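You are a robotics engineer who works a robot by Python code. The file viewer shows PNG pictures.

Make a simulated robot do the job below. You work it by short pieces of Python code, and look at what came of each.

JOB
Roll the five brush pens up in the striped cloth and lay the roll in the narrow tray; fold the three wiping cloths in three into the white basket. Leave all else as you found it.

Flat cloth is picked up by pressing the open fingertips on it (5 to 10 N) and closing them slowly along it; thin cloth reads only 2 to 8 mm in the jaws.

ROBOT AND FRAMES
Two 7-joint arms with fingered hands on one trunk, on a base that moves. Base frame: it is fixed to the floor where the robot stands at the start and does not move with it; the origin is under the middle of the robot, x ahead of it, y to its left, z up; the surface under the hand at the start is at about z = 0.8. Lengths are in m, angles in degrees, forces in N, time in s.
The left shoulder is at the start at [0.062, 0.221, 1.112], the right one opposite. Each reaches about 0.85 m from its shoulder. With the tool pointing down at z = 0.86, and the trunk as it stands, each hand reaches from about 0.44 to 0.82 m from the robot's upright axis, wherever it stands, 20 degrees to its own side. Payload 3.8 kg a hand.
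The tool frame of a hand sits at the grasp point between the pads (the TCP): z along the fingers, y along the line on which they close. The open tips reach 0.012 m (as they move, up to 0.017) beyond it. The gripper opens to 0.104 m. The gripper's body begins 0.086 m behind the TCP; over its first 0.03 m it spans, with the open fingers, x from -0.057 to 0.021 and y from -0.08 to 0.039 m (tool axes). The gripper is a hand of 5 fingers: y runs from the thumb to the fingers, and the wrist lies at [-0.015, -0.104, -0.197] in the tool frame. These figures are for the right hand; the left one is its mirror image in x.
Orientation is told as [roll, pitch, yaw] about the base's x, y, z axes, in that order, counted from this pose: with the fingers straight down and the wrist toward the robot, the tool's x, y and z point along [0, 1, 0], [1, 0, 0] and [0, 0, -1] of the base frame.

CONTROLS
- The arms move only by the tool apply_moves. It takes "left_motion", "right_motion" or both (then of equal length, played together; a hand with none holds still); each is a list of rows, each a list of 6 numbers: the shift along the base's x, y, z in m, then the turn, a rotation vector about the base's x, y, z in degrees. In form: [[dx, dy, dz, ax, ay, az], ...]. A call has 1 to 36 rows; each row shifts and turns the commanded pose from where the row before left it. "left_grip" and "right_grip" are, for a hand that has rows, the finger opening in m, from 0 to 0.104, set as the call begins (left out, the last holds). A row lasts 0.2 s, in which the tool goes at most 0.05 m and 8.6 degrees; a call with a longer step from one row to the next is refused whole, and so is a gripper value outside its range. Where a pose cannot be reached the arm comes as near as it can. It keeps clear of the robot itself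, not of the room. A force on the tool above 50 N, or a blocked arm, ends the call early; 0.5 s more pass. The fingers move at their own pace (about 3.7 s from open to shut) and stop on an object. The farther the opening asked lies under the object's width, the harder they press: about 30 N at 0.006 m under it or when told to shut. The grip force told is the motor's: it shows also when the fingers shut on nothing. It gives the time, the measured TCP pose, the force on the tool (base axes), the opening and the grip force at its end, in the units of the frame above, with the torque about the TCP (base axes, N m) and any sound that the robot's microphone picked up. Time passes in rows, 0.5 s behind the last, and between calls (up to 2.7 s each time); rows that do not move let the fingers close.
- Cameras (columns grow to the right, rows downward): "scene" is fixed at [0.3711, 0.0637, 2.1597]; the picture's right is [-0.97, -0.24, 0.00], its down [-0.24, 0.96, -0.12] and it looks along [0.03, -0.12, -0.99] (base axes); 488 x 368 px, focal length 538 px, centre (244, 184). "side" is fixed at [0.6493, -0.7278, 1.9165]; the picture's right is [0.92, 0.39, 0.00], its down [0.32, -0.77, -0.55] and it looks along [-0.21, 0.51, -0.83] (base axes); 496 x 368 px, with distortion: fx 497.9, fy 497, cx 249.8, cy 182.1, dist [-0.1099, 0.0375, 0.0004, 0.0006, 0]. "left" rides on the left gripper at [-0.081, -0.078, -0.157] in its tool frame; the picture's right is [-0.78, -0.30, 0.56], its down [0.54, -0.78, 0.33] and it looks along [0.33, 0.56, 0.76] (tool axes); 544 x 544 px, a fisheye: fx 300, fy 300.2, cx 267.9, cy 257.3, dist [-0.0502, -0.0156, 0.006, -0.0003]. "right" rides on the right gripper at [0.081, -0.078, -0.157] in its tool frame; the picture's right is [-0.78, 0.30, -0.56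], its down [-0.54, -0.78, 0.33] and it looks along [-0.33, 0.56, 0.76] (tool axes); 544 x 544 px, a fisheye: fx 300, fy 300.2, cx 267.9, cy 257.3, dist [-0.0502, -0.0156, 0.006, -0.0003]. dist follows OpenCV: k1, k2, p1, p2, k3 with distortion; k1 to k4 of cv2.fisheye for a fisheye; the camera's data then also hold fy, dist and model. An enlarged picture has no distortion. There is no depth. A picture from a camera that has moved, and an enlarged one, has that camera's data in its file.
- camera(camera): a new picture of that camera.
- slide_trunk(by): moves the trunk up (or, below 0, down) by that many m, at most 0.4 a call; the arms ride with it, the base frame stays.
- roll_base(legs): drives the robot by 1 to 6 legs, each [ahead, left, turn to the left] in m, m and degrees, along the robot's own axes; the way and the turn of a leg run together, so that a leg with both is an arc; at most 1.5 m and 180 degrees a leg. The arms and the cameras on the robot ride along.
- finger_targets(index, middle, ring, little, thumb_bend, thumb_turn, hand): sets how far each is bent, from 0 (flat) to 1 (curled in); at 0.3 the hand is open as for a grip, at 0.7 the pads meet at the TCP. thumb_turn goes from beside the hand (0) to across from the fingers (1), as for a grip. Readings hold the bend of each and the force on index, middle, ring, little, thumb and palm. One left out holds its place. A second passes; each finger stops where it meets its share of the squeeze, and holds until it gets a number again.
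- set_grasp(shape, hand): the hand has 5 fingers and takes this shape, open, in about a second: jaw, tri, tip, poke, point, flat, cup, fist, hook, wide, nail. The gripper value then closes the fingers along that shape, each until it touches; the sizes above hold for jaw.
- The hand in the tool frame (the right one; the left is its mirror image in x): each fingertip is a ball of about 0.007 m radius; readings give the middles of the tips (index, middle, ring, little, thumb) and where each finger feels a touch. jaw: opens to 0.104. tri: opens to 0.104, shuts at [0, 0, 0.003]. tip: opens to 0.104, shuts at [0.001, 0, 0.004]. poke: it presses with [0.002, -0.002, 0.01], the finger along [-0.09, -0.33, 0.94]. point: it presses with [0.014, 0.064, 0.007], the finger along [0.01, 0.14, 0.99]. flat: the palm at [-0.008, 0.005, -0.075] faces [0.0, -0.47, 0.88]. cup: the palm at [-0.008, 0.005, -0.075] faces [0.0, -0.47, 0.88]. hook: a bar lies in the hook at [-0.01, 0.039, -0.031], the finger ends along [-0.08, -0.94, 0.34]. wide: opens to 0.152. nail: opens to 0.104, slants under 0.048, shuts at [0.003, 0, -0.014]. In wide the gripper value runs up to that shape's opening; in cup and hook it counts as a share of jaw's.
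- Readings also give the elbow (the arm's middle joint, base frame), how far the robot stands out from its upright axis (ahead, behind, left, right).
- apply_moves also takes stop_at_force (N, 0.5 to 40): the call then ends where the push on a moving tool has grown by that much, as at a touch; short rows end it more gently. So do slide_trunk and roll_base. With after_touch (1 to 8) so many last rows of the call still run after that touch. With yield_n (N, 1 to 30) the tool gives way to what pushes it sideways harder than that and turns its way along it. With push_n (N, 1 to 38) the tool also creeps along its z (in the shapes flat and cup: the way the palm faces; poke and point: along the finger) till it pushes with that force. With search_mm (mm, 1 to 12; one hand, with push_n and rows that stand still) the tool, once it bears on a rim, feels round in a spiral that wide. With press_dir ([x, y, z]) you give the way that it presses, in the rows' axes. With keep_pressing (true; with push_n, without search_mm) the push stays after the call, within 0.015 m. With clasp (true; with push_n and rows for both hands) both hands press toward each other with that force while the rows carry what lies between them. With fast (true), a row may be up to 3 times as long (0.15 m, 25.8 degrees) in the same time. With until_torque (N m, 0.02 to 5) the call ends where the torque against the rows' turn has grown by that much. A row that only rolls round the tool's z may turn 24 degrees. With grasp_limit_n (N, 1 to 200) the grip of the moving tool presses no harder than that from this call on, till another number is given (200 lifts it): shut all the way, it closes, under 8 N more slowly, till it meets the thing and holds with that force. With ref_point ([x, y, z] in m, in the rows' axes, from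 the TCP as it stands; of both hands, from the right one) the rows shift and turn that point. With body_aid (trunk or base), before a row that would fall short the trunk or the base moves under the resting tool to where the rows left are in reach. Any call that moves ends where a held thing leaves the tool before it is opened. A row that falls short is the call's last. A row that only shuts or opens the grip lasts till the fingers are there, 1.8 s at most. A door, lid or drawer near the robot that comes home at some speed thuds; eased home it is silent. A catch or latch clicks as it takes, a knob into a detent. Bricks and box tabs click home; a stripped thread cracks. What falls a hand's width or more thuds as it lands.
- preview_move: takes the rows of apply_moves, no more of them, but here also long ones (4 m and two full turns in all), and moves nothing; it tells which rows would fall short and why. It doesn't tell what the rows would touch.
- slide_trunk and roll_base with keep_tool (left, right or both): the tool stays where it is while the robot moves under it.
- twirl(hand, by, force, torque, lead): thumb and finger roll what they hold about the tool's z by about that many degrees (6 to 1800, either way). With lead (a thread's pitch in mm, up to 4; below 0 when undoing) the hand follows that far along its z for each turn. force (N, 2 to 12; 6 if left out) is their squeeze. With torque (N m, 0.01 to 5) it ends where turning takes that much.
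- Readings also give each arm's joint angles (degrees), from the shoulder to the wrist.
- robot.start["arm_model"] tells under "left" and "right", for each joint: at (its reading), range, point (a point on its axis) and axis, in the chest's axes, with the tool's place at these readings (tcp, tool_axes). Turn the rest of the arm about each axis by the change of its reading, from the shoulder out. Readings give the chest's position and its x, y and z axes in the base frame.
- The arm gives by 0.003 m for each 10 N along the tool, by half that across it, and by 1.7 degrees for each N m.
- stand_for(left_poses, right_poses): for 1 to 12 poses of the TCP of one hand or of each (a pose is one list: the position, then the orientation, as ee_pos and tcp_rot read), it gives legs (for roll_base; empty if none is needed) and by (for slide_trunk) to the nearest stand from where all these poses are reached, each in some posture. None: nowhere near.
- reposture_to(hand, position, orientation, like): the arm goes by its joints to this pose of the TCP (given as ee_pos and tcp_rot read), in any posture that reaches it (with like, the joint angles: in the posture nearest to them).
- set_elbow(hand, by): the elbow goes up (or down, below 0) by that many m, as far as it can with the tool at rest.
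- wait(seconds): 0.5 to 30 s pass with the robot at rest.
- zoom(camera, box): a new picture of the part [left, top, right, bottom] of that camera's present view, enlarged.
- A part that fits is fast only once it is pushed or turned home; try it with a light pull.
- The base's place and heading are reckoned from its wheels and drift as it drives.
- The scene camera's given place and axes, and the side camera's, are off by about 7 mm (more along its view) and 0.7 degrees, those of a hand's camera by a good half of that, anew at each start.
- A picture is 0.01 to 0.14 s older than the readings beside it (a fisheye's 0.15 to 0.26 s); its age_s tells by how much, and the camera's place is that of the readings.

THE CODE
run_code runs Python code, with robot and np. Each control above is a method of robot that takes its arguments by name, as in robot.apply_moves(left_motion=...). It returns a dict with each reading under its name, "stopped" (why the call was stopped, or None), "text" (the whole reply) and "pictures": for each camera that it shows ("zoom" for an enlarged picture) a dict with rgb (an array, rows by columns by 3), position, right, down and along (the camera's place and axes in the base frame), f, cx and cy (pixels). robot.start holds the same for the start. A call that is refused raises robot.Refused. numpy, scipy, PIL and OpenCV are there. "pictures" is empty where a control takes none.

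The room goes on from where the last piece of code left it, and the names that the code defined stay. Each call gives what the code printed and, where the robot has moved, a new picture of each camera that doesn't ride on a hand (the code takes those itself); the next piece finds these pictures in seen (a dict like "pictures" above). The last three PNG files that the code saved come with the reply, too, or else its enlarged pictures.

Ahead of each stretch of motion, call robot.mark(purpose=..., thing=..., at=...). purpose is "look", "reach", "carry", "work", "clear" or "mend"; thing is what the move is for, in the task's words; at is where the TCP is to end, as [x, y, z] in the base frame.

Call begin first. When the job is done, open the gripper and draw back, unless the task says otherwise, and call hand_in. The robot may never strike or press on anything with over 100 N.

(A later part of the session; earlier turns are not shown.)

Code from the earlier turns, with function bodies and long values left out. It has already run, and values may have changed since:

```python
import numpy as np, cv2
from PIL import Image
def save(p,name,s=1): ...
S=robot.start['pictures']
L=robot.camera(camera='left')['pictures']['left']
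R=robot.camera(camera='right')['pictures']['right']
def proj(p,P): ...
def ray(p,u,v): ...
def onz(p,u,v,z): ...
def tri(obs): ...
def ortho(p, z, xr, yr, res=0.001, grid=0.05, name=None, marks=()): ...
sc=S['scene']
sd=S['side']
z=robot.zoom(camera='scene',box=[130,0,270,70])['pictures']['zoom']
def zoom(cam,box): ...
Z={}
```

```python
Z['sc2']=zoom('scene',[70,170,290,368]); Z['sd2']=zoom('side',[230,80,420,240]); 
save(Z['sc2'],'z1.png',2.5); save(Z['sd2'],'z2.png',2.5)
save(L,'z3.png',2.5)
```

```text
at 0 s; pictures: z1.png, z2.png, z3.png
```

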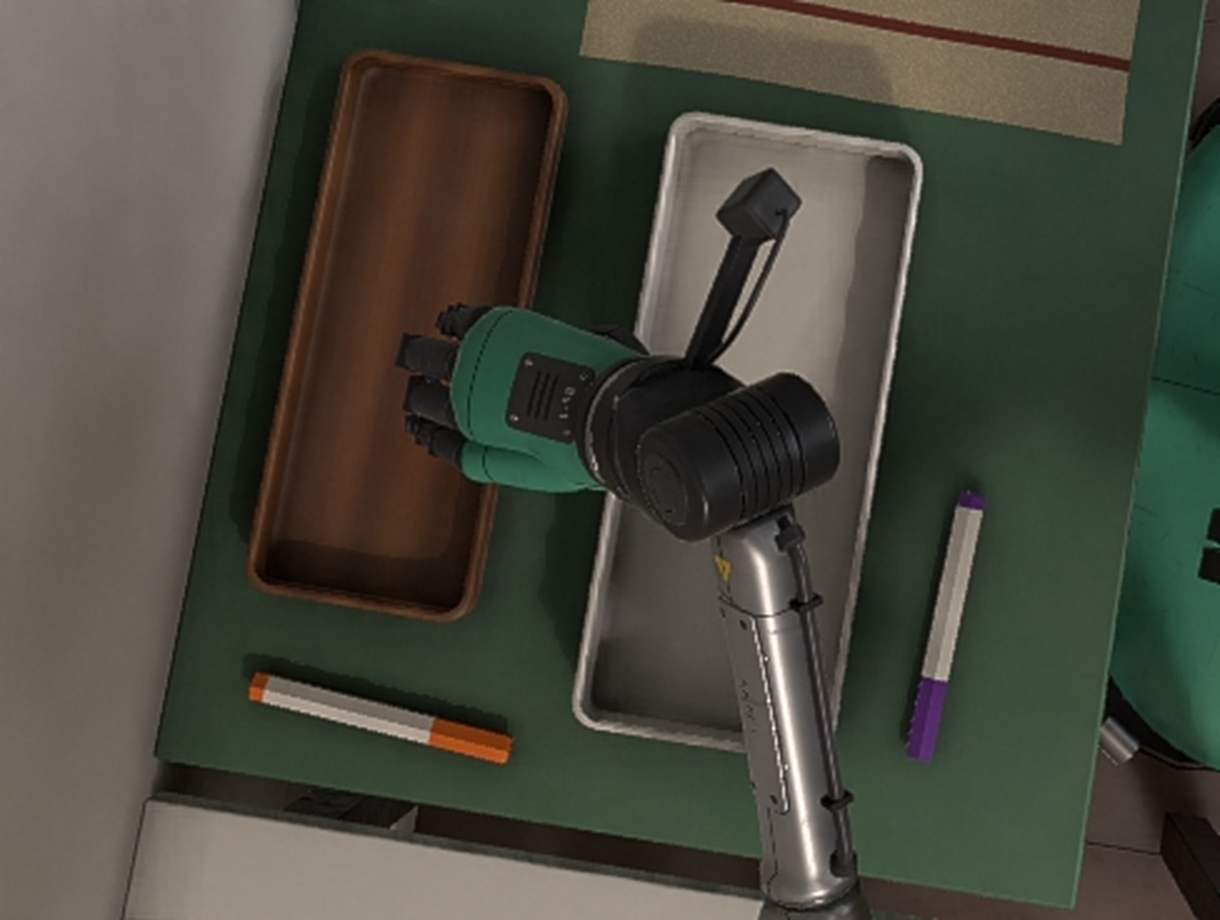

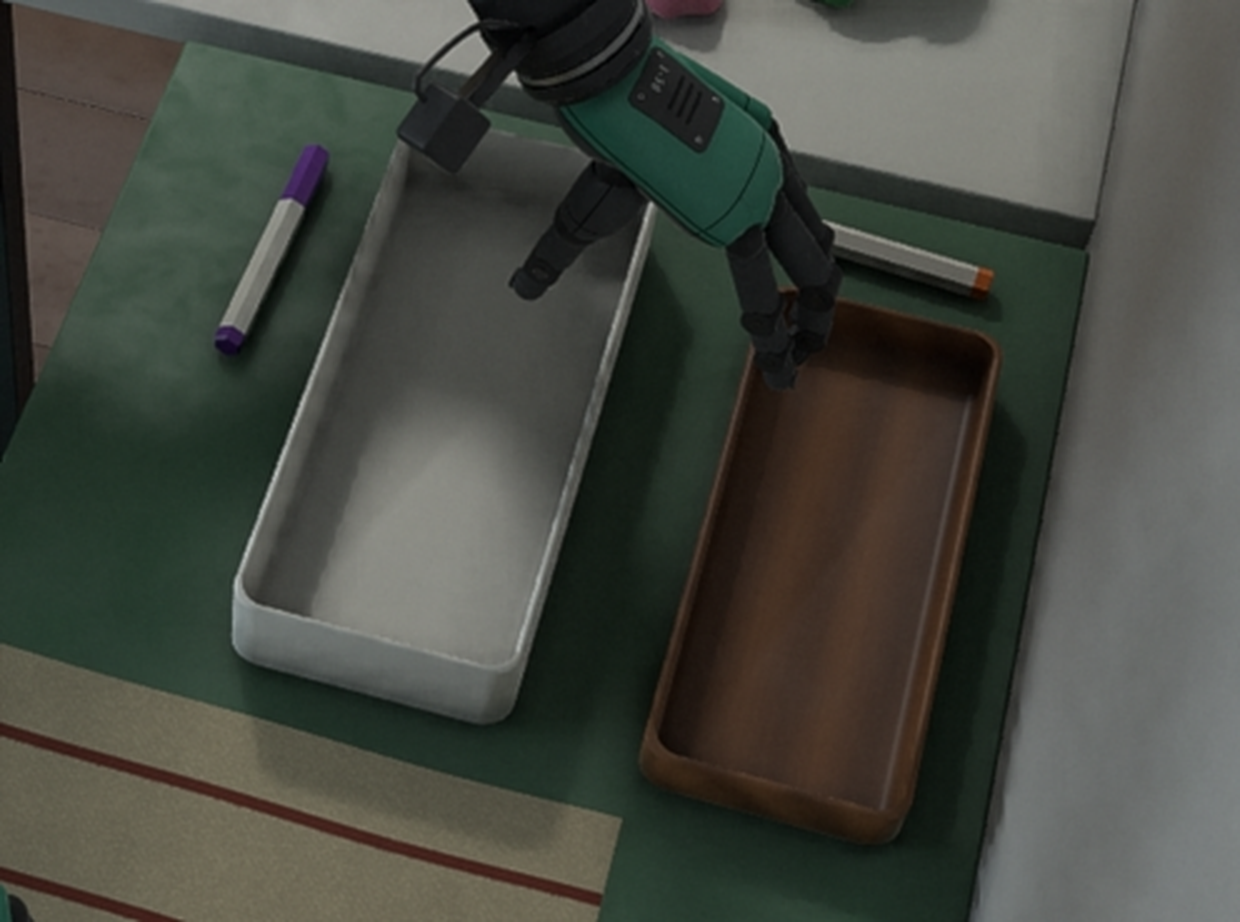

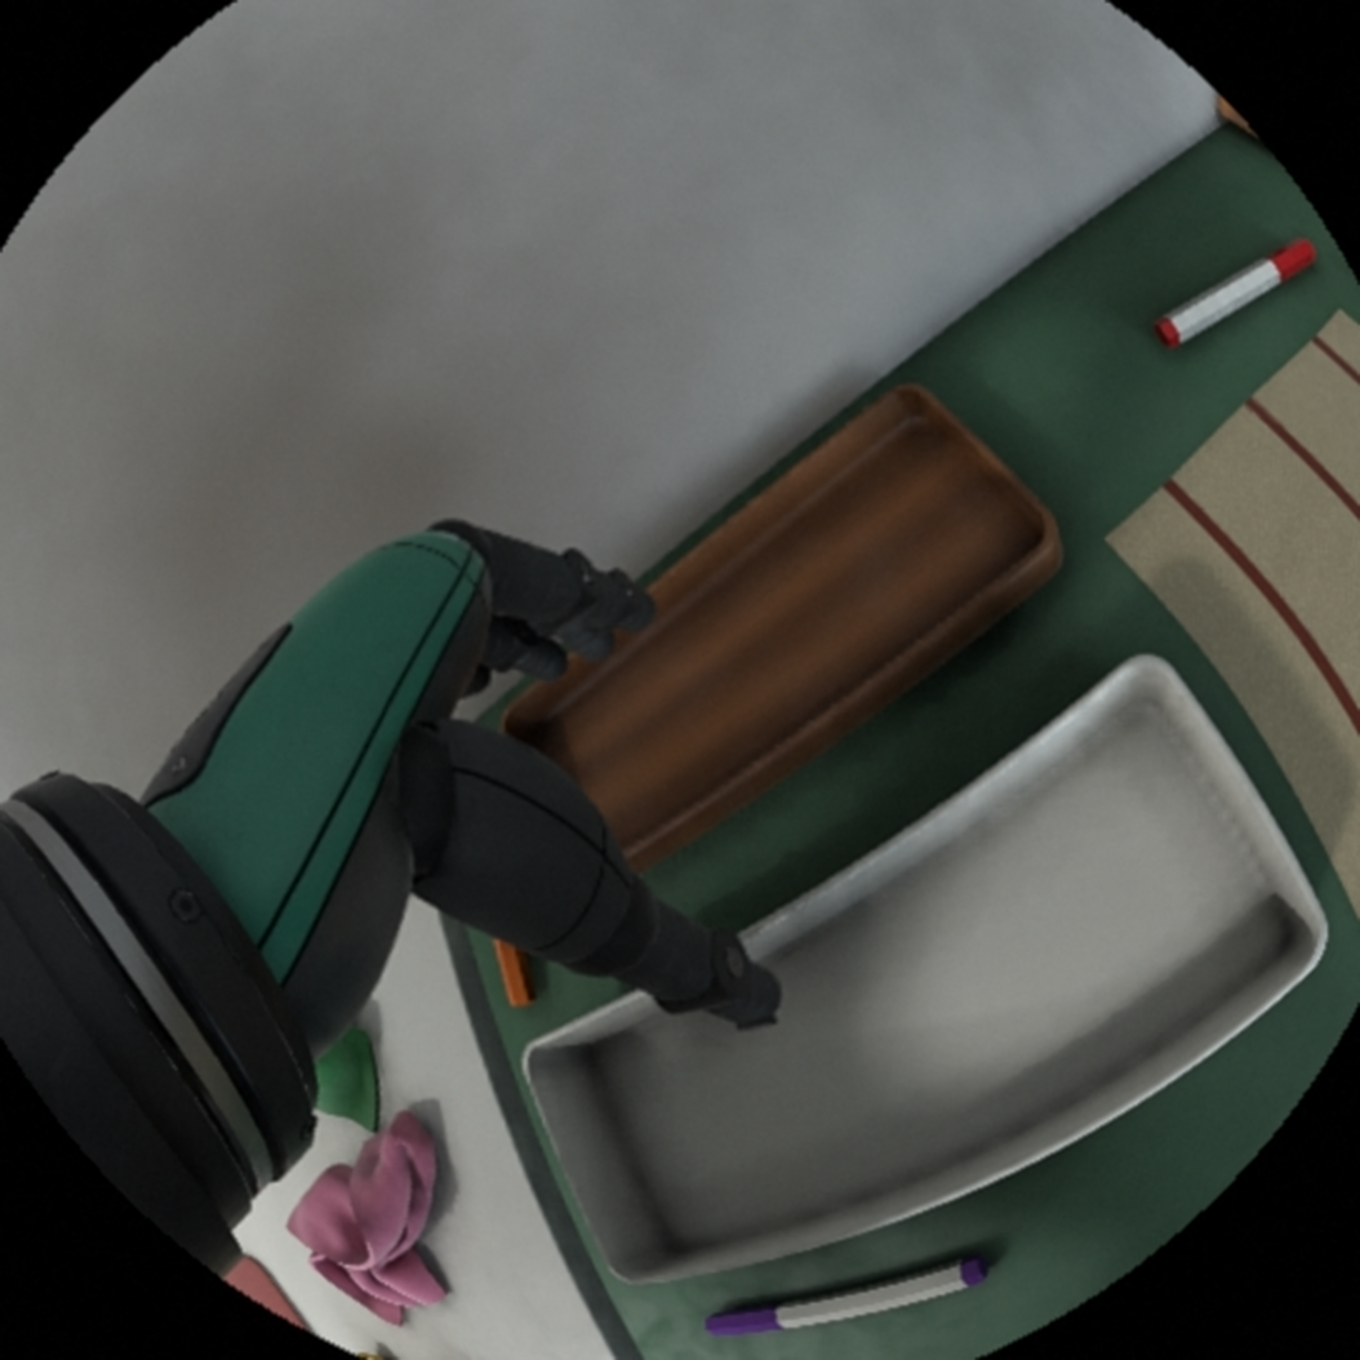

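```python
from scipy.spatial.transform import Rotation as Rot
from scipy.optimize import least_squares
def corr(p,c):
    q=dict(p); Rm=Rot.from_rotvec(c[3:6]).as_matrix()
    q['position']=np.asarray(p['position'])+c[:3]
    for k in('right','down','along'): q[k]=Rm@np.asarray(p[k])
    return q
O=lambda key,u,v:(key,u,v)
pics={'sc1':(Z['sc1'],2,0),'sc2':(Z['sc2'],2.5,0),'sd1':(Z['sd1'],2,1),'sd2':(Z['sd2'],2.5,1),'R':(R,2.5,2),'L':(L,2.5,3)}
pts={
'FL':(0.001,[('sc1',164,588),('sd1',843,214),('R',309,232),('L',1105,540)]),
'FR':(0.001,[('sc1',244,152),('sd1',737,612),('R',623,425),('L',1339,309)]),
'NR':(0.001,[('sc1',845,248),('sd1',132,424),('R',411,965)]),
'NL':(0.001,[('sc1',778,689),('sd1',290,58)]),
'f1':(0.001,[('sc1',180,500),('sd1',825,286),('R',367,264),('L',1166,483)]),
'f2':(0.001,[('sc1',203,361),('sd1',795,410),('R',468,320),('L',1248,401)]),
'f3':(0.001,[('sc1',232,223),('sd1',755,540),('R',571,390),('L',1314,339)]),
'n1':(0.001,[('sc1',786,600),('sd1',264,126),('R',20,738)]),
'n2':(0.001,[('sc1',809,459),('R',159,836)]),
'n3':(0.001,[('sc1',831,320),('R',324,924)]),
'pu':(0.009,[('sc2',935,680),('sd2',293,203),('L',777,1319)]),
'bl':(0.009,[('sc1',470,62),('sd1',483,662),('R',672,616)]),
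'tc':(0.0,[('sc2',156,757),('sd2',1088,254)]),
}
names=list(pts)
def resid(x):
    C=x[:24].reshape(4,6); z0=x[24]; P=x[25:].reshape(-1,2); r=[]
    for i,n in enumerate(names):
        h,obs=pts[n]
        for k,u,v in obs:
            p,s,ci=pics[k]; uv=proj(corr(p,C[ci]),[*P[i],z0+h]); r+=list((uv-np.array([u,v])/s)/0.8)
    for ci in range(4):
        sp,sr=((0.006,0.5),(0.006,0.5),(0.0035,0.35),(0.0035,0.35))[ci]
        r+=list(C[ci,:3]/sp)+list(C[ci,3:]/np.radians(sr))
    r.append((z0-0.8)/0.02)
    return np.array(r)
x0=np.r_[np.zeros(24),0.8,np.concatenate([onz(pics[pts[n][1][0][0]][0],pts[n][1][0][1]/pics[pts[n][1][0][0]][1],pts[n][1][0][2]/pics[pts[n][1][0][0]][1],0.8)[:2] for n in names])]
sol=least_squares(resid,x0); C=sol.x[:24].reshape(4,6); z0=sol.x[24]
print('z0',z0,'rms',np.sqrt(np.mean(sol.fun**2))); print(C[:,:3],np.degrees(C[:,3:]))
PT=dict(zip(names,sol.x[25:].reshape(-1,2))); print(PT)
CC={'scene':C[0],'side':C[1]}
def g(k,u,v,z): p,s,ci=pics[k]; return onz(corr(p,C[ci]),u/s,v/s,z)
def tr(*obs): return tri([(corr(pics[k][0],C[pics[k][2]]),u/pics[k][1],v/pics[k][1]) for k,u,v in obs])
pens={'red':(g('sc1',87,352,z0+.008),g('sc1',177,90,z0+.008)),'blue':(g('sc1',272,63,z0+.008),g('sc1',555,62,z0+.008)),
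'black':(g('sd1',68,528,z0+.008),g('sd1',355,605,z0+.008)),'purple':(g('sc2',972,492,z0+.008),g('sc2',919,758,z0+.008)),'orange':(g('sc2',251,686,z0+.008),g('sc2',511,750,z0+.008))}
for k,(a,b) in pens.items(): print(k,(a+b)/2,np.linalg.norm(a-b),np.degrees(np.arctan2(*(b-a)[1::-1])))
print('pen width',np.linalg.norm(g('sc1',510,46,z0+.008)-g('sc1',510,78,z0+.008)))
print('basket corner',tr(('sc2',676,120),('sd2',516,668),('L',1150,657)),tr(('sc2',914,151),('sd2',243,598),('L',1326,940)))
print('tray corner',tr(('sc2',352,56),('sd2',903,812),('L',905,386)),tr(('sc2',259,585),('sd2',995,340)))
print('white table',tr(('sc2',147,799),('sd2',1097,220)))
```

```text
z0 0.7966319109744517 rms 0.4269554156874403
[[ 0.0043 -0.0017 -0.0021]
 [-0.0002 -0.0038 -0.001 ]
 [-0.0055  0.0024  0.0017]
 [ 0.0041 -0.0006 -0.0006]] [[-0.6251 -0.3821  0.0674]
 [ 0.3999 -0.3589 -0.1942]
 [ 0.0438  0.1572  0.1429]
 [-0.0397 -0.2491  0.2804]]
{'FL': array([ 0.6015, -0.0783]), 'FR': array([ 0.6199, -0.299 ]), 'NR': array([ 0.3192, -0.3232]), 'NL': array([ 0.3011, -0.1022]), 'f1': array([ 0.6056, -0.1217]), 'f2': array([ 0.6128, -0.1916]), 'f3': array([ 0.6164, -0.2625]), 'n1': array([ 0.3069, -0.1456]), 'n2': array([ 0.312 , -0.2158]), 'n3': array([ 0.3176, -0.2863]), 'pu': array([0.3315, 0.1999]), 'bl': array([ 0.5215, -0.3684]), 'tc': array([0.7225, 0.3384])}
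red [ 0.6633 -0.2505  0.8046] 0.13902709090359947 -93.50187324121435
blue [ 0.5488 -0.3617  0.8046] 0.1404228062461965 -165.87291677177586
black [ 0.3869 -0.3757  0.8046] 0.14045152084447532 7.314189964557394
purple [0.3329 0.1701 0.8046] 0.1411009553122417 92.3801723420665
orange [0.6108 0.2895 0.8046] 0.14226662729147235 -179.37565161170258
pen width 0.016447011169632594
basket corner (array([ 0.5345, -0.0527,  0.8469]), array([0.0008, 0.0014, 0.0021])) (array([ 0.409 , -0.0658,  0.8484]), array([0.0005, 0.0003, 0.0005]))
tray corner (array([ 0.7155, -0.0445,  0.8267]), array([0.0007, 0.0008, 0.0007])) (array([0.689 , 0.2365, 0.8243]), array([0.0013, 0.0013]))
white table (array([0.7212, 0.361 , 0.7974]), array([0.0003, 0.0003]))
at 0 s; pictures: none, as the robot has not moved
```

```python
R0=np.array([[0,1,0],[1,0,0],[0,0,-1.]]).T
def rm(rpy): return Rot.from_euler('xyz',rpy,degrees=True).as_matrix()@R0
def rpy(M): return Rot.from_matrix(M@R0.T).as_euler('xyz',degrees=True)
ST=dict(robot.start)
def pose(h): return np.array(ST[h+'_ee_pos']),rm(ST[h+'_tcp_rot'])
def drow(p0,M0,p1,M1): return list(p1-p0)+list(Rot.from_matrix(M1@M0.T).as_rotvec(degrees=True))
def prev(h,p,r):
    p0,M0=pose(h); o=robot.preview_move(**{h+'_motion':[drow(p0,M0,np.array(p),rm(r))]}); return o
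for h,p,r in [('left',[0.333,0.17,0.81],[0,0,2]),('left',[0.611,0.29,0.81],[0,0,-89]),('right',[0.387,-0.376,0.81],[0,0,97]),('right',[0.549,-0.362,0.81],[0,0,104]),('right',[0.663,-0.25,0.81],[0,0,-3.5]),('left',[0.435,-0.2,0.82],[0,0,5]),('right',[0.435,-0.2,0.82],[0,0,5])]:
    o=prev(h,p,r); print(h,p,r,o['text'])
print(o.keys())
o=robot.stand_for(left_poses=[[0.333,0.17,0.81,0,0,2],[0.611,0.29,0.81,0,0,-89],[0.435,-0.2,0.82,0,0,5]],right_poses=[[0.387,-0.376,0.81,0,0,97],[0.549,-0.362,0.81,0,0,104],[0.663,-0.25,0.81,0,0,-3.5],[0.435,-0.2,0.82,0,0,5]])
print(o)
```

```text
left [0.333, 0.17, 0.81] [0, 0, 2] left hand would fall short: row 1 (row 1: joint 4 at its end (1 is at the shoulder); short by 0.085 m and 0.0 degrees; the last pose is in reach with the trunk moved by 0.1 m; with body_aid the robot looks for a place from which the rows are in reach)
left fingertips at the last pose, as now bent (base frame): [[0.391, 0.166, 0.807], [0.391, 0.183, 0.806], [0.392, 0.2, 0.81], [0.388, 0.215, 0.829], [0.274, 0.168, 0.808]]
left [0.611, 0.29, 0.81] [0, 0, -89] every row is in reach
left fingertips at the last pose, as now bent (base frame): [[0.606, 0.232, 0.807], [0.623, 0.231, 0.806], [0.64, 0.23, 0.81], [0.655, 0.234, 0.829], [0.61, 0.349, 0.808]]
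right [0.387, -0.376, 0.81] [0, 0, 97] every row is in reach
right fingertips at the last pose, as now bent (base frame): [[0.374, -0.319, 0.807], [0.391, -0.316, 0.806], [0.407, -0.314, 0.811], [0.423, -0.314, 0.83], [0.394, -0.435, 0.808]]
right [0.549, -0.362, 0.81] [0, 0, 104] every row is in reach
right fingertips at the last pose, as now bent (base frame): [[0.529, -0.307, 0.807], [0.545, -0.302, 0.806], [0.562, -0.298, 0.811], [0.577, -0.296, 0.83], [0.563, -0.419, 0.808]]
right [0.663, -0.25, 0.81] [0, 0, -3.5] every row is in reach
right fingertips at the last pose, as now bent (base frame): [[0.721, -0.248, 0.807], [0.721, -0.265, 0.806], [0.72, -0.282, 0.81], [0.717, -0.296, 0.83], [0.604, -0.246, 0.808]]
left [0.435, -0.2, 0.82] [0, 0, 5] every row is in reach
left fingertips at the last pose, as now bent (base frame): [[0.493, -0.201, 0.817], [0.493, -0.184, 0.816], [0.492, -0.167, 0.82], [0.488, -0.152, 0.839], [0.376, -0.205, 0.818]]
right [0.435, -0.2, 0.82] [0, 0, 5] every row is in reach
right fingertips at the last pose, as now bent (base frame): [[0.492, -0.189, 0.817], [0.495, -0.206, 0.816], [0.496, -0.223, 0.821], [0.495, -0.238, 0.84], [0.376, -0.205, 0.818]]
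dict_keys(['stopped', 'text', 'every row is in reach', 'right fingertips at the last pose, as now bent (base frame)', 'pictures'])
{'stopped': None, 'text': 'legs: None\nby: None', 'legs': None, 'by': None, 'pictures': {}}
at 0 s; pictures: scene, side
```

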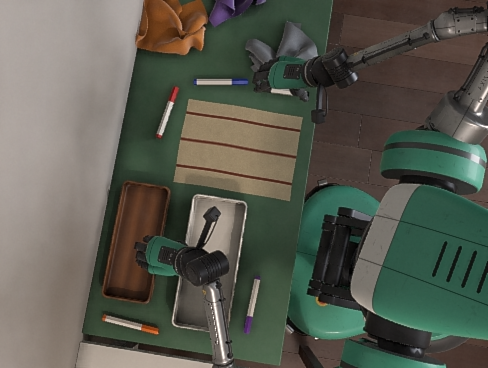

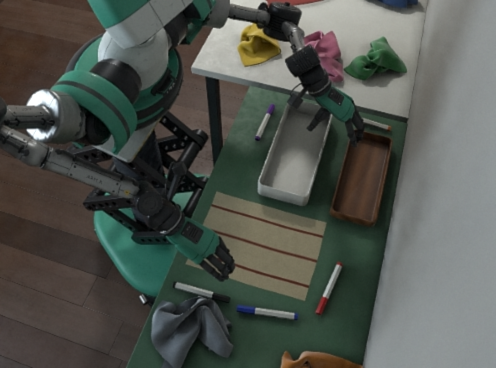

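```python
AM=robot.start['arm_model']
def rotm(a,t):
    K=np.array([[0,-a[2],a[1]],[a[2],0,-a[0]],[-a[1],a[0],0]]); return np.eye(3)+np.sin(t)*K+(1-np.cos(t))*K@K
def fk(h,q,full=False):
    m=AM[h]; Rm=np.eye(3); t=np.zeros(3); P=[];A=[]
    for i in range(7):
        a=np.array(m['axis'][i]); a=a/np.linalg.norm(a); p=np.array(m['point'][i])
        P.append(Rm@p+t); A.append(Rm@a)
        Ri=rotm(a,np.radians(q[i]-m['at'][i])); t=t+Rm@(p-Ri@p); Rm=Rm@Ri
    tcp=Rm@np.array(m['tcp'])+t; M=Rm@np.array(m['tool_axes']).T
    return (tcp,M,np.array(P),np.array(A)) if full else (tcp,M)
def chest(): return np.array(ST['chest position']),np.array(ST['chest axes']).T
cp,cM=chest()
for h in('left','right'):
    p,M=fk(h,ST[h+'_joint angles']); print(cp+cM@p,rpy(cM@M))
def ik(h,p,M,q0,ch,it=60,cen=0.0):
    cp,cM=ch; p=cM.T@(np.array(p)-cp); M=cM.T@M; rg=np.array(AM[h]['range']); q=np.array(q0,float)
    for k in range(it):
        t,Mt,P,A=fk(h,q,True)
        e=np.r_[p-t,0.25*Rot.from_matrix(M@Mt.T).as_rotvec()]
        if np.linalg.norm(e)<2e-4 and (cen==0 or k>25): break
        J=np.vstack([np.cross(A,t-P).T,0.25*A.T]); w=np.ones(7)
        for _ in range(3):
            Jw=J*w; Jp=Jw.T@np.linalg.inv(Jw@Jw.T+1e-4*np.eye(6)); dq=Jp@e
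            if cen and k<it-10:
                s=(q-rg.mean(1))/(rg[:,1]-rg[:,0])*2; dq+=w*((np.eye(7)-Jp@Jw)@(-cen*s**3))
            hit=((q<=rg[:,0]+1e-6)&(dq<0))|((q>=rg[:,1]-1e-6)&(dq>0))
            if not hit.any(): break
            w[hit]=0
        dq=np.degrees(dq); dq*=min(1,20/max(1e-9,abs(dq).max())); q=np.clip(q+dq,rg[:,0],rg[:,1])
    t,Mt=fk(h,q); return q,np.linalg.norm(p-t),np.degrees(np.linalg.norm(Rot.from_matrix(M@Mt.T).as_rotvec()))
def mkchest(x,y,hd,dz=0,tilt=10.4):
    Rz=Rot.from_euler('z',hd,degrees=True).as_matrix()
    return np.array([x,y,0])+Rz@np.array([0.023,0,1.1186+dz]),Rz@Rot.from_euler('y',tilt,degrees=True).as_matrix()
qs=[[74,34,-56,112,42,-97,58],[25,139,-30,143,75,-20,59],[20,40,-20,100,40,-40,20],[30,70,-60,100,60,-40,40]]
def best(h,p,r,ch):
    out=[]
    for q0 in qs:
        q,e,a=ik(h,p,rm(r),q0,ch,cen=0.3); rg=np.array(AM[h]['range']); mg=np.minimum(q-rg[:,0],rg[:,1]-q).min()
        out.append((e+a/200-mg*1e-5,q,e,a,mg))
    return min(out,key=lambda o:o[0])[1:]
for dz in (0,0.1,0.2):
  for pit in (-30,0,30,50):
    s=''
    for x in np.arange(0.25,0.86,0.05):
        q,e,a,mg=best('right',[x,-0.1,0.81],[0,pit,0],mkchest(0,0,0,dz)); s+=' %4.0f'%mg if e<0.002 and a<1 else '    -'
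    print(dz,'%3d'%pit,s)
print('      ',''.join(' %4.2f'%x for x in np.arange(0.25,0.86,0.05)))
```

```text
[0.5392 0.0807 0.9453] [-0.0237  0.2707 -0.3182]
[ 0.3877 -0.3338  0.9247] [-0.5847 -0.0779  0.2178]
0 -30     -    -    -    2    8   16   25   35   46   48   42   34    -
0   0     -    -    -    5    4   25   36   39   44   43   31    -    -
0  30     -    6   15   26   27   28   28   29   28    -    -    -    -
0  50    12   22   22   22   20   18   16    -    -    -    -    -    -
0.1 -30     3   12   14   18   24   31   39   48   46   41   34    -    -
0.1   0     -    3    9   16   25   34   45   49   46   37    -    -    -
0.1  30     7   15   24   31   32   34   35   37    -    -    -    -    -
0.1  50    21   27   27   27   26   24   24    -    -    -    -    -    -
0.2 -30    32   33   35   39   44   50   46   42   36   29    -    -    -
0.2   0    17   21   26   32   40   49   49   44   37    9    -    -    -
0.2  30    23   30   37   39   40   42   39   15    -    -    -    -    -
0.2  50    32   33   33   32   32   29    -    -    -    -    -    -    -
        0.25 0.30 0.35 0.40 0.45 0.50 0.55 0.60 0.65 0.70 0.75 0.80 0.85
at 0 s; pictures: none, as the robot has not moved
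```

```python
ZT=0.797
def upd(o):
    for k,v in o.items():
        if k not in('pictures','text'): ST[k]=v
    return o
def brief(o,hs=('left','right')):
    print('t',ST['clock'],'stopped:',o.get('stopped'))
    for h in hs:
        print(' ',h,'p',ST[h+'_ee_pos'],'r',ST[h+'_tcp_rot'],'F',ST[h+'_ft_force'],'gap',ST[h+'_finger_gap'],'gf',ST[h+'_finger_force'],'ff',ST[h+'_finger forces'],'q',ST[h+'_joint angles'])
    extra=[l for l in o['text'].split('\n') if not(l.startswith(('left_','right_','clock','trunk travel','robot x','stands out','chest ')))]
    if extra: print('  |',' / '.join(extra))
def cur(h): return np.r_[ST[h+'_ee_pos'],ST[h+'_tcp_rot']]
def plan(W,v=0.04,w=7.5,rad=0.5,ease=True,nmin=1):
    """W: dict hand->list of 6-vectors (same count); returns rows per hand and poses"""
    hs=list(W); X=np.hstack([np.vstack([cur(h)]+[np.array(a,float) for a in W[h]]) for h in hs])
    P=[X[0]]
    for i in range(1,len(X)-1):
        r=rad[i-1] if hasattr(rad,'__len__') else rad
        a=X[i]+(X[i-1]-X[i])*r; b=X[i]+(X[i+1]-X[i])*r
        P+=list(np.linspace(P[-1],a,20)[1:])
        P+=[(1-t)**2*a+2*t*(1-t)*X[i]+t*t*b for t in np.linspace(0,1,20)[1:]]
    P+=list(np.linspace(P[-1],X[-1],20)[1:]); P=np.array(P)
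    c=np.zeros(len(P)-1)
    for j in range(len(hs)):
        Q=P[:,6*j:6*j+6]; Rr=Rot.from_euler('xyz',Q[:,3:],degrees=True)
        c=np.maximum(c,np.maximum(np.linalg.norm(np.diff(Q[:,:3],axis=0),axis=1)/v,np.degrees((Rr[1:]*Rr[:-1].inv()).magnitude())/w))
    s=np.r_[0,np.cumsum(c+1e-9)]
    n=max(nmin,int(np.ceil(s[-1]+(1.2 if ease and s[-1]>1.5 else 0))))
    wt=np.ones(n)
    if ease and n>=3: wt[0]=0.5; wt[-1]=0.35
    ss=np.r_[0,np.cumsum(wt)]/wt.sum()*s[-1]
    Y=np.stack([np.interp(ss,s,P[:,k]) for k in range(P.shape[1])],1)
    rows={};poses={}
    for j,h in enumerate(hs):
        Q=Y[:,6*j:6*j+6]; poses[h]=Q
        rows[h]=[[float(x) for x in drow(Q[i,:3],rm(Q[i,3:]),Q[i+1,:3],rm(Q[i+1,3:]))] for i in range(n)]
    return rows,poses
def pv(rows):
    o=robot.preview_move(**{h+'_motion':r for h,r in rows.items()})
    t=' / '.join(l for l in o['text'].split('\n') if 'fingertips' not in l); print('preview',len(list(rows.values())[0]),'rows:',t); return 'fall short' not in t
def run(rows,lg=None,rg=None,quiet=False,**kw):
    a={h+'_motion':r for h,r in rows.items()}
    if lg is not None: a['left_grip']=lg
    if rg is not None: a['right_grip']=rg
    o=upd(robot.apply_moves(**a,**kw))
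    if not quiet: brief(o,list(rows))
    return o
def go(W,lg=None,rg=None,v=0.04,w=7.5,rad=0.5,hold=0,check=True,**kw):
    rows,_=plan(W,v,w,rad)
    for h in rows: rows[h]+=[[0]*6]*hold
    if check and not pv(rows): raise RuntimeError('out of reach')
    return run(rows,lg,rg,**kw)
def tips(h):
    p,M=pose(h); return p+np.array(ST[h+'_fingertips'])@M.T
W={'left':[[0.60,0.24,0.92,0,0,-65],[0.611,0.2895,0.86,0,0,-89.4]],'right':[[0.62,-0.26,0.91,0,0,-3],[0.663,-0.2505,0.86,0,0,-3.5]]}
rows,_=plan(W); pv(rows)
W={'left':[[0.60,0.24,0.92,0,0,-65],[0.611,0.2895,0.81,0,0,-89.4]],'right':[[0.62,-0.26,0.91,0,0,-3],[0.663,-0.2505,0.81,0,0,-3.5]]}
rows,_=plan(W); pv(rows)
```

```text
preview 14 rows: every row is in reach
preview 14 rows: every row is in reach
at 0 s; pictures: scene, side
```

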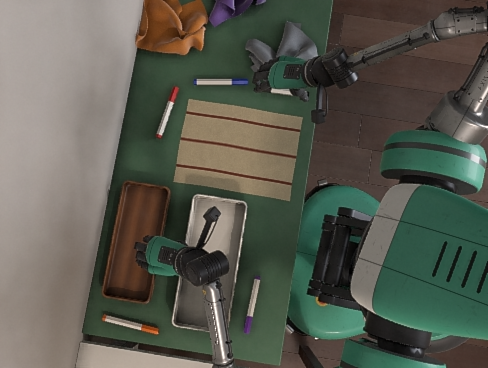

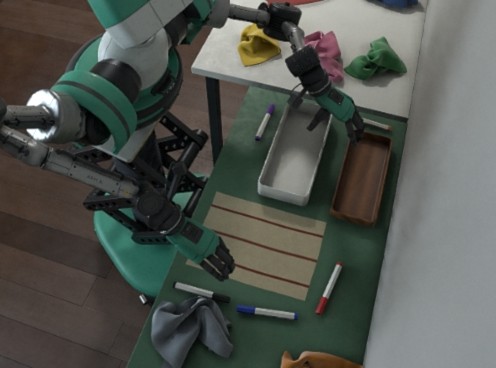

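```python
robot.mark(purpose='reach',thing='orange and red brush pens',at=[0.611,0.2895,0.81])
o=go({'left':[[0.60,0.24,0.92,0,0,-65],[0.606,0.2895,0.855,0,0,-89.4]],'right':[[0.62,-0.26,0.91,0,0,-3],[0.663,-0.2455,0.855,0,0,-3.5]]},lg=0.034,rg=0.034)
print(ST['left_fingertips'],ST['right_fingertips']); print(ST['chest position'],ST['chest axes'])
def cam(c):
    p=robot.camera(camera=c)['pictures'][c]
    return corr(p,CC[c]) if c in CC else p
def zc(c,box):
    p=zoom(c,box); return corr(p,CC[c]) if c in CC else p
def draw(p,name,s=2,pts=(),col=(0,255,255)):
    im=np.array(Image.fromarray(np.asarray(p['rgb']).astype(np.uint8)).resize((int(p['rgb'].shape[1]*s),int(p['rgb'].shape[0]*s)),Image.LANCZOS))
    for P in pts:
        u,v=proj(p,P)*s; cv2.circle(im,(int(round(u)),int(round(v))),4,col,1,cv2.LINE_AA)
    if name: Image.fromarray(im).save(name)
    return im
L1=cam('left'); R1=cam('right')
draw(L1,'l.png',2,list(tips('left'))+list(pens['orange'])); draw(R1,'r.png',2,list(tips('right'))+list(pens['red']));
```

```text
preview 14 rows: every row is in reach
t 3.3 stopped: None
  left p [0.6053, 0.2887, 0.8549] r [0.0, -0.4, -89.6] F [0.0, 0.0, 0.4] gap 0.0324 gf 0.0 ff [0.1, 0.0, 0.1, 0.1, 0.1, 0.1] q [75.6, 38.0, -46.3, 50.2, 94.7, -93.9, -83.3]
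  right p [0.6628, -0.2457, 0.8553] r [-0.2, -0.1, -3.3] F [-0.1, -0.1, 0.1] gap 0.0335 gf 0.0 ff [0.1, 0.0, 0.0, 0.1, 0.1, 0.0] q [-54.1, 142.0, 41.6, 84.4, 79.8, -35.9, 59.2]
  | left joints allow a turn about the tool's z of: [20.0, -230.0] / right joints allow a turn about the tool's z of: [40.0, -60.0]
[[-0.0053, 0.0236, 0.0045], [0.0115, 0.0237, 0.0045], [0.0268, 0.0255, 0.0], [0.0428, 0.0274, -0.0127], [0.0001, -0.0256, 0.003]] [[0.0058, 0.024, 0.0038], [-0.0109, 0.0243, 0.004], [-0.0272, 0.0258, -0.0003], [-0.0421, 0.0268, -0.0119], [-0.0005, -0.0249, 0.0036]]
[0.0232, 0.0002, 1.1173] [[0.9831, 0.0, -0.1828], [0.0, 1.0, 0.0001], [0.1828, -0.0001, 0.9831]]
at 3 s; pictures: scene, side, l.png, r.png
```

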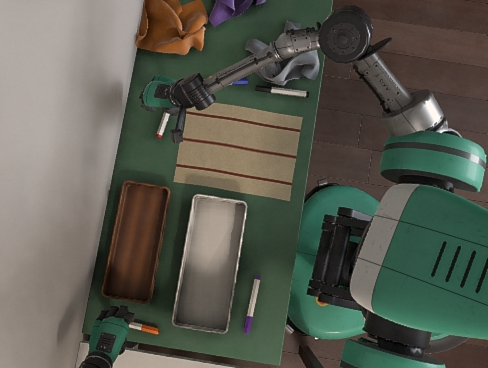

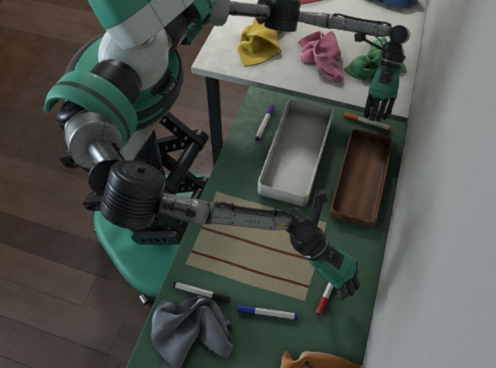

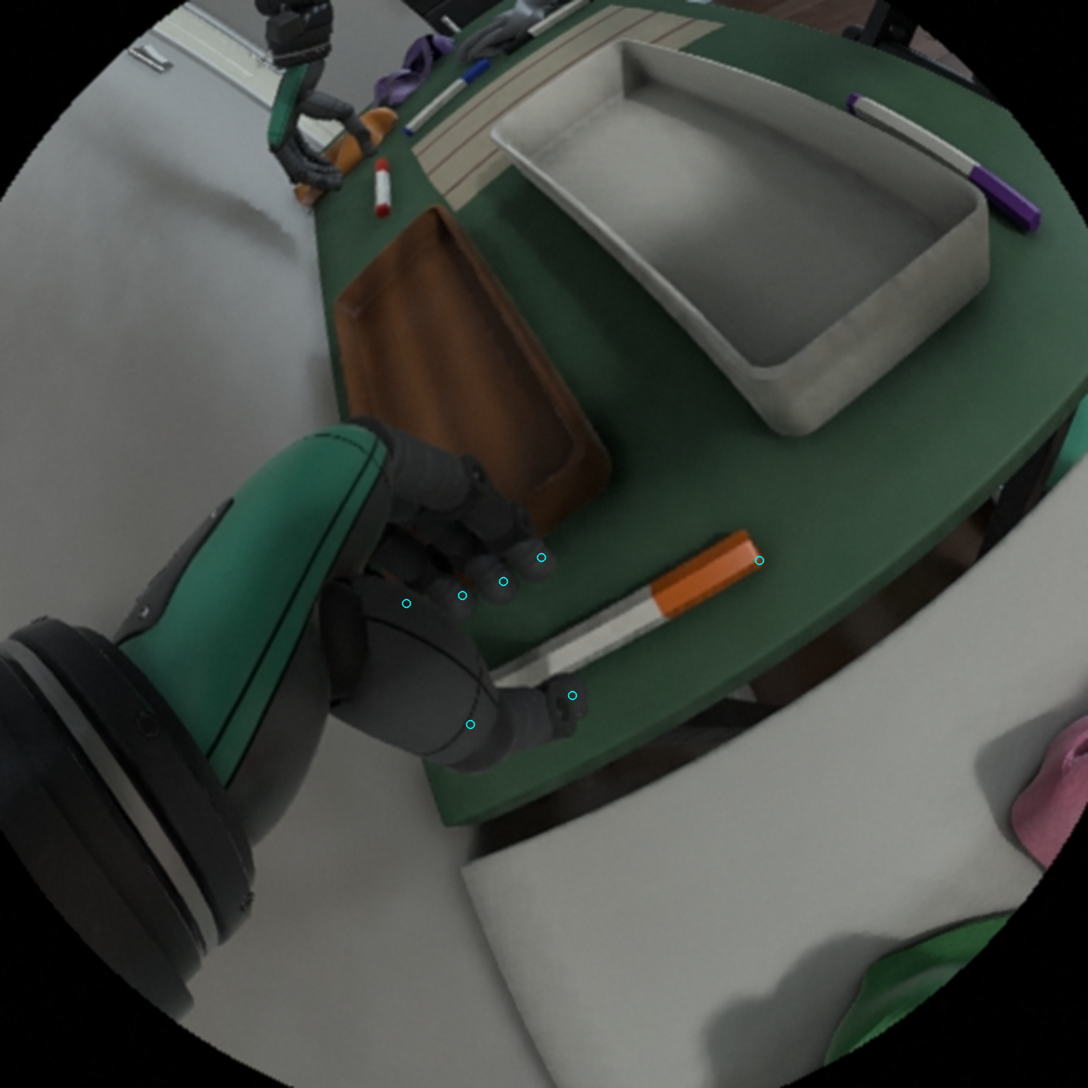

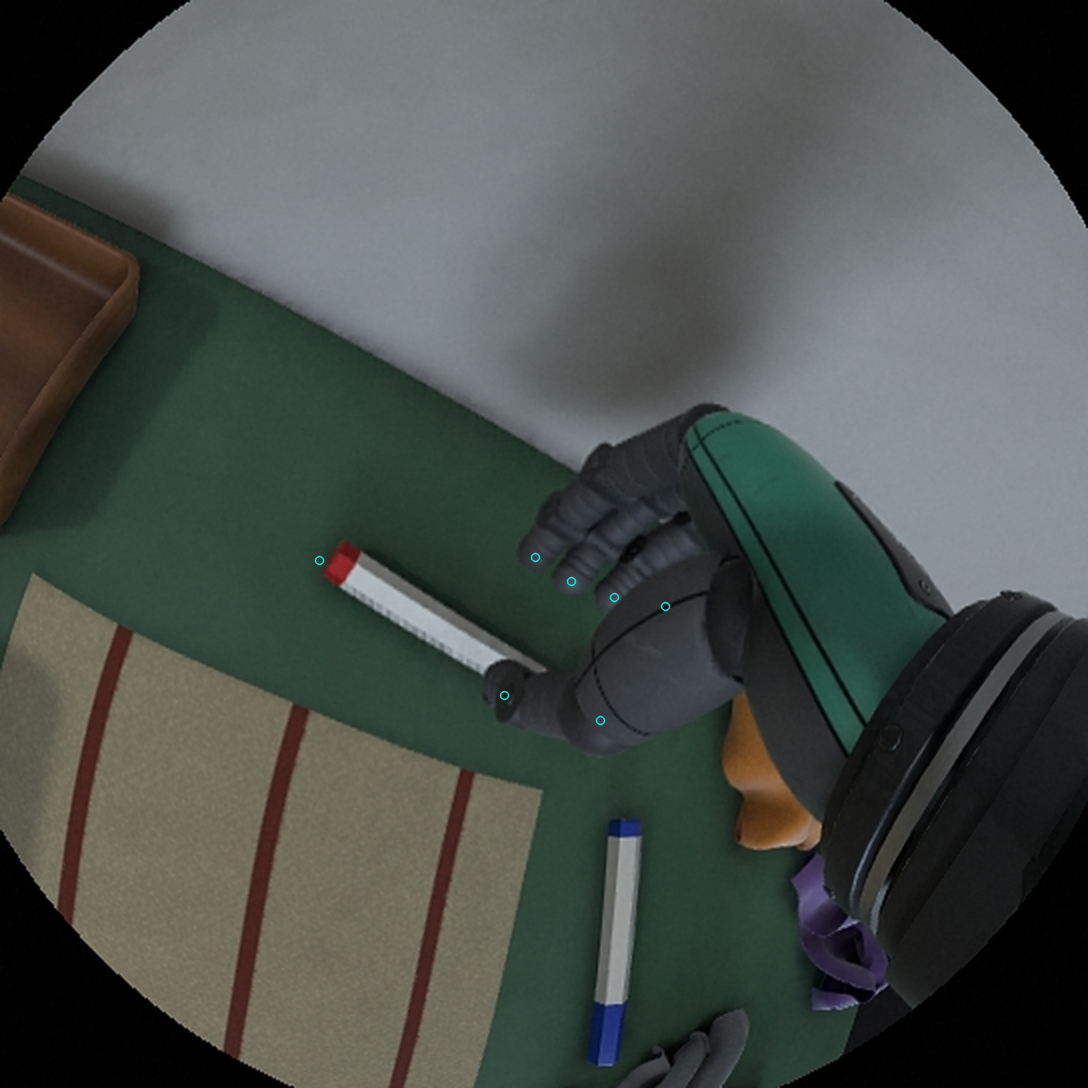

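```python
for z in (0.804,0.808):
    print('orange',onz(L1,750/2,548/2,z),onz(L1,660/2,602/2,z),onz(L1,520/2,675/2,z))
    print('red',onz(R1,335/2,568/2,z),onz(R1,480/2,650/2,z))
    print('blue',onz(R1,626/2,822/2,z),onz(R1,603/2,1062/2,z))
    print('cloth',onz(R1,33/2,573/2,z-.006),onz(R1,543/2,790/2,z-.006))
print('tray rim',onz(L1,600/2,445/2,0.826),onz(L1,545/2,495/2,0.826))
zl=zc('side',[345,75,420,140]); draw(zl,'z1.png',2,list(tips('left')))
zr=zc('side',[300,240,390,320]); draw(zr,'z2.png',2,list(tips('right')))
zs=zc('scene',[235,15,335,105]); draw(zs,'z3.png',2);
```

```text
orange [0.5407 0.2823 0.804 ] [0.581 0.282 0.804] [0.6499 0.28   0.804 ]
red [ 0.668  -0.1881  0.804 ] [ 0.6658 -0.2542  0.804 ]
blue [ 0.6172 -0.3498  0.804 ] [ 0.482  -0.3817  0.804 ]
cloth [ 0.6065 -0.0847  0.798 ] [ 0.6214 -0.3045  0.798 ]
orange [0.5404 0.284  0.808 ] [0.5799 0.2837 0.808 ] [0.6475 0.2816 0.808 ]
red [ 0.6665 -0.1876  0.808 ] [ 0.6643 -0.2524  0.808 ]
blue [ 0.6166 -0.3461  0.808 ] [ 0.4841 -0.3775  0.808 ]
cloth [ 0.6062 -0.0861  0.802 ] [ 0.6208 -0.3018  0.802 ]
tray rim [0.5704 0.2202 0.826 ] [0.6005 0.2252 0.826 ]
at 3 s; pictures: z1.png, z2.png, z3.png
```

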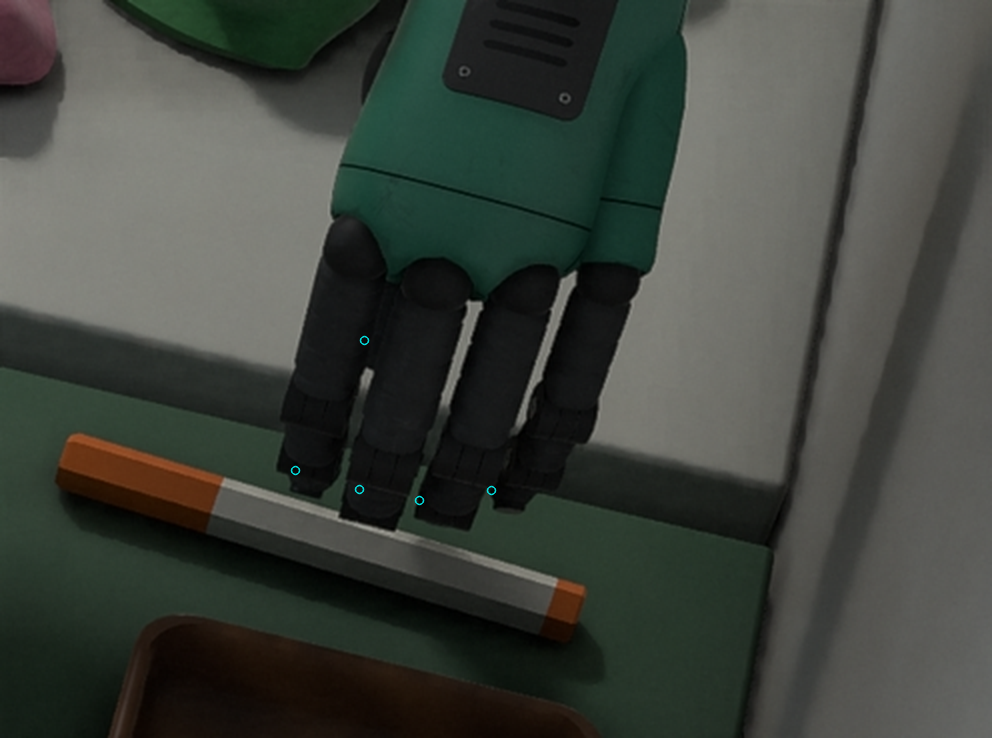

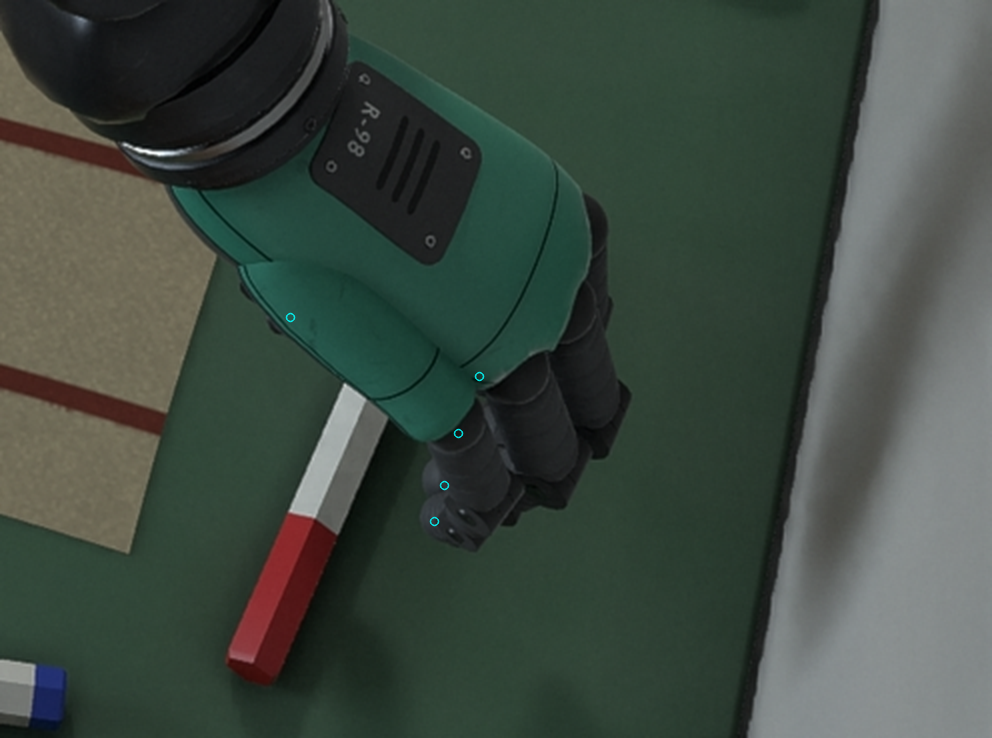

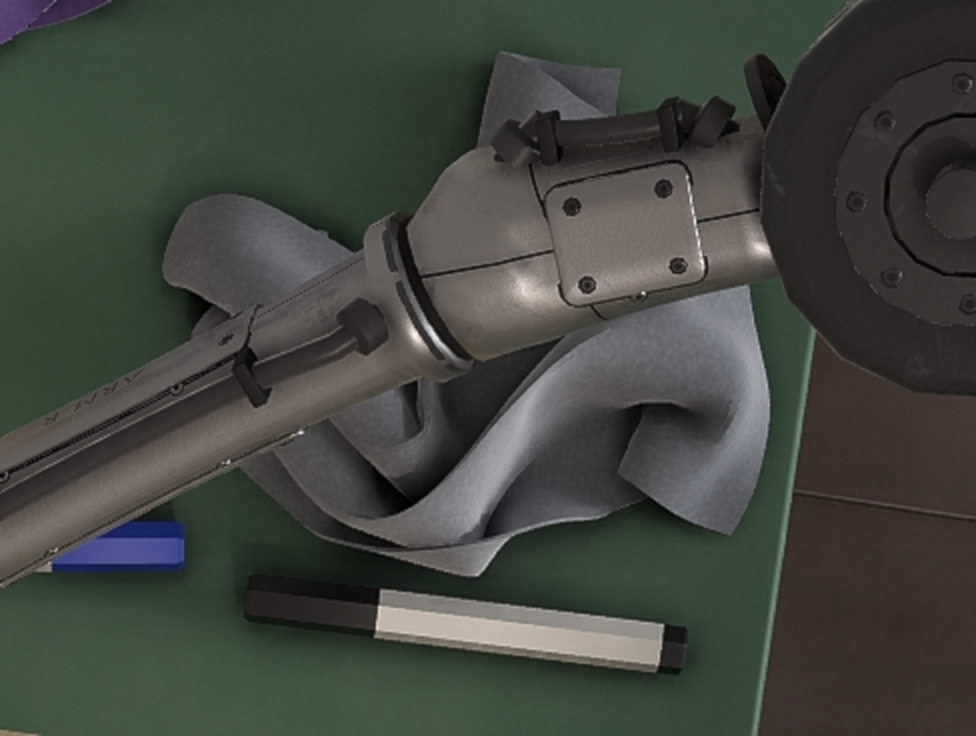

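```python
o=go({'left':[[0.604,0.284,0.822,0,0,-90]],'right':[[0.665,-0.250,0.822,0,0,-2.5]]},v=0.02,check=False)
o=run({'left':[[0,0,-0.004,0,0,0]]*5,'right':[[0,0,-0.004,0,0,0]]*5},stop_at_force=2.5)
L1=cam('left'); R1=cam('right')
def crop(p,name,c,half=90,s=5,pts=()):
    im=draw(p,None,s,pts); u,v=(np.array(c)*s).astype(int); h=int(half*s)
    Image.fromarray(im[max(0,v-h):v+h,max(0,u-h):u+h]).save(name)
def hz(h,half=70): 
    c=(280,312) if h=='left' else (258,312)
    return zoom(h,[c[0]-half,c[1]-half,c[0]+half,c[1]+half])
draw(hz('left'),'l.png',1.5,list(tips('left'))); draw(hz('right'),'r.png',1.5,list(tips('right')));
```

```text
t 4.5 stopped: None
  left p [0.6048, 0.2851, 0.8222] r [0.3, 0.3, -89.9] F [0.0, 0.1, 0.1] gap 0.0324 gf 0.0 ff [0.0, 0.0, 0.1, 0.0, 0.0, 0.0] q [72.8, 37.1, -46.5, 49.6, 93.5, -91.2, -85.4]
  right p [0.6656, -0.2499, 0.8215] r [0.2, 0.1, -2.8] F [-0.1, -0.1, -0.2] gap 0.0335 gf 0.0 ff [0.0, 0.1, 0.0, 0.0, 0.0, 0.1] q [-58.3, 142.9, 40.8, 81.8, 77.8, -32.2, 60.4]
  | left joints allow a turn about the tool's z of: [20.0, -230.0] / right joints allow a turn about the tool's z of: [30.0, -10.0]
t 5.8 stopped: stopped in row 4 (right hand): the force on the tool changed by as much as was asked; the commanded pose now lies on the row's line, as far along as the tool got
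  left p [0.6047, 0.2848, 0.8132] r [0.2, 0.3, -89.9] F [-0.1, 0.1, -0.2] gap 0.0324 gf 0.1 ff [0.0, 0.0, 0.0, 0.0, 0.0, 0.0] q [72.2, 36.7, -46.4, 48.9, 93.2, -90.6, -86.3]
  right p [0.6653, -0.2498, 0.813] r [0.2, 0.0, -2.8] F [0.2, -0.3, 0.9] gap 0.0339 gf 0.1 ff [0.4, 0.1, 0.0, 0.1, 0.1, 0.1] q [-59.3, 143.3, 40.6, 81.4, 76.6, -31.4, 61.7]
  | left joints allow a turn about the tool's z of: [20.0, -230.0] / right joints allow a turn about the tool's z of: [30.0, -10.0] / stopped in row 4 (right hand): the force on the tool changed by as much as was asked; the commanded pose now lies on the row's line, as far along as the tool got
at 6 s; pictures: scene, side, l.png, r.png
```

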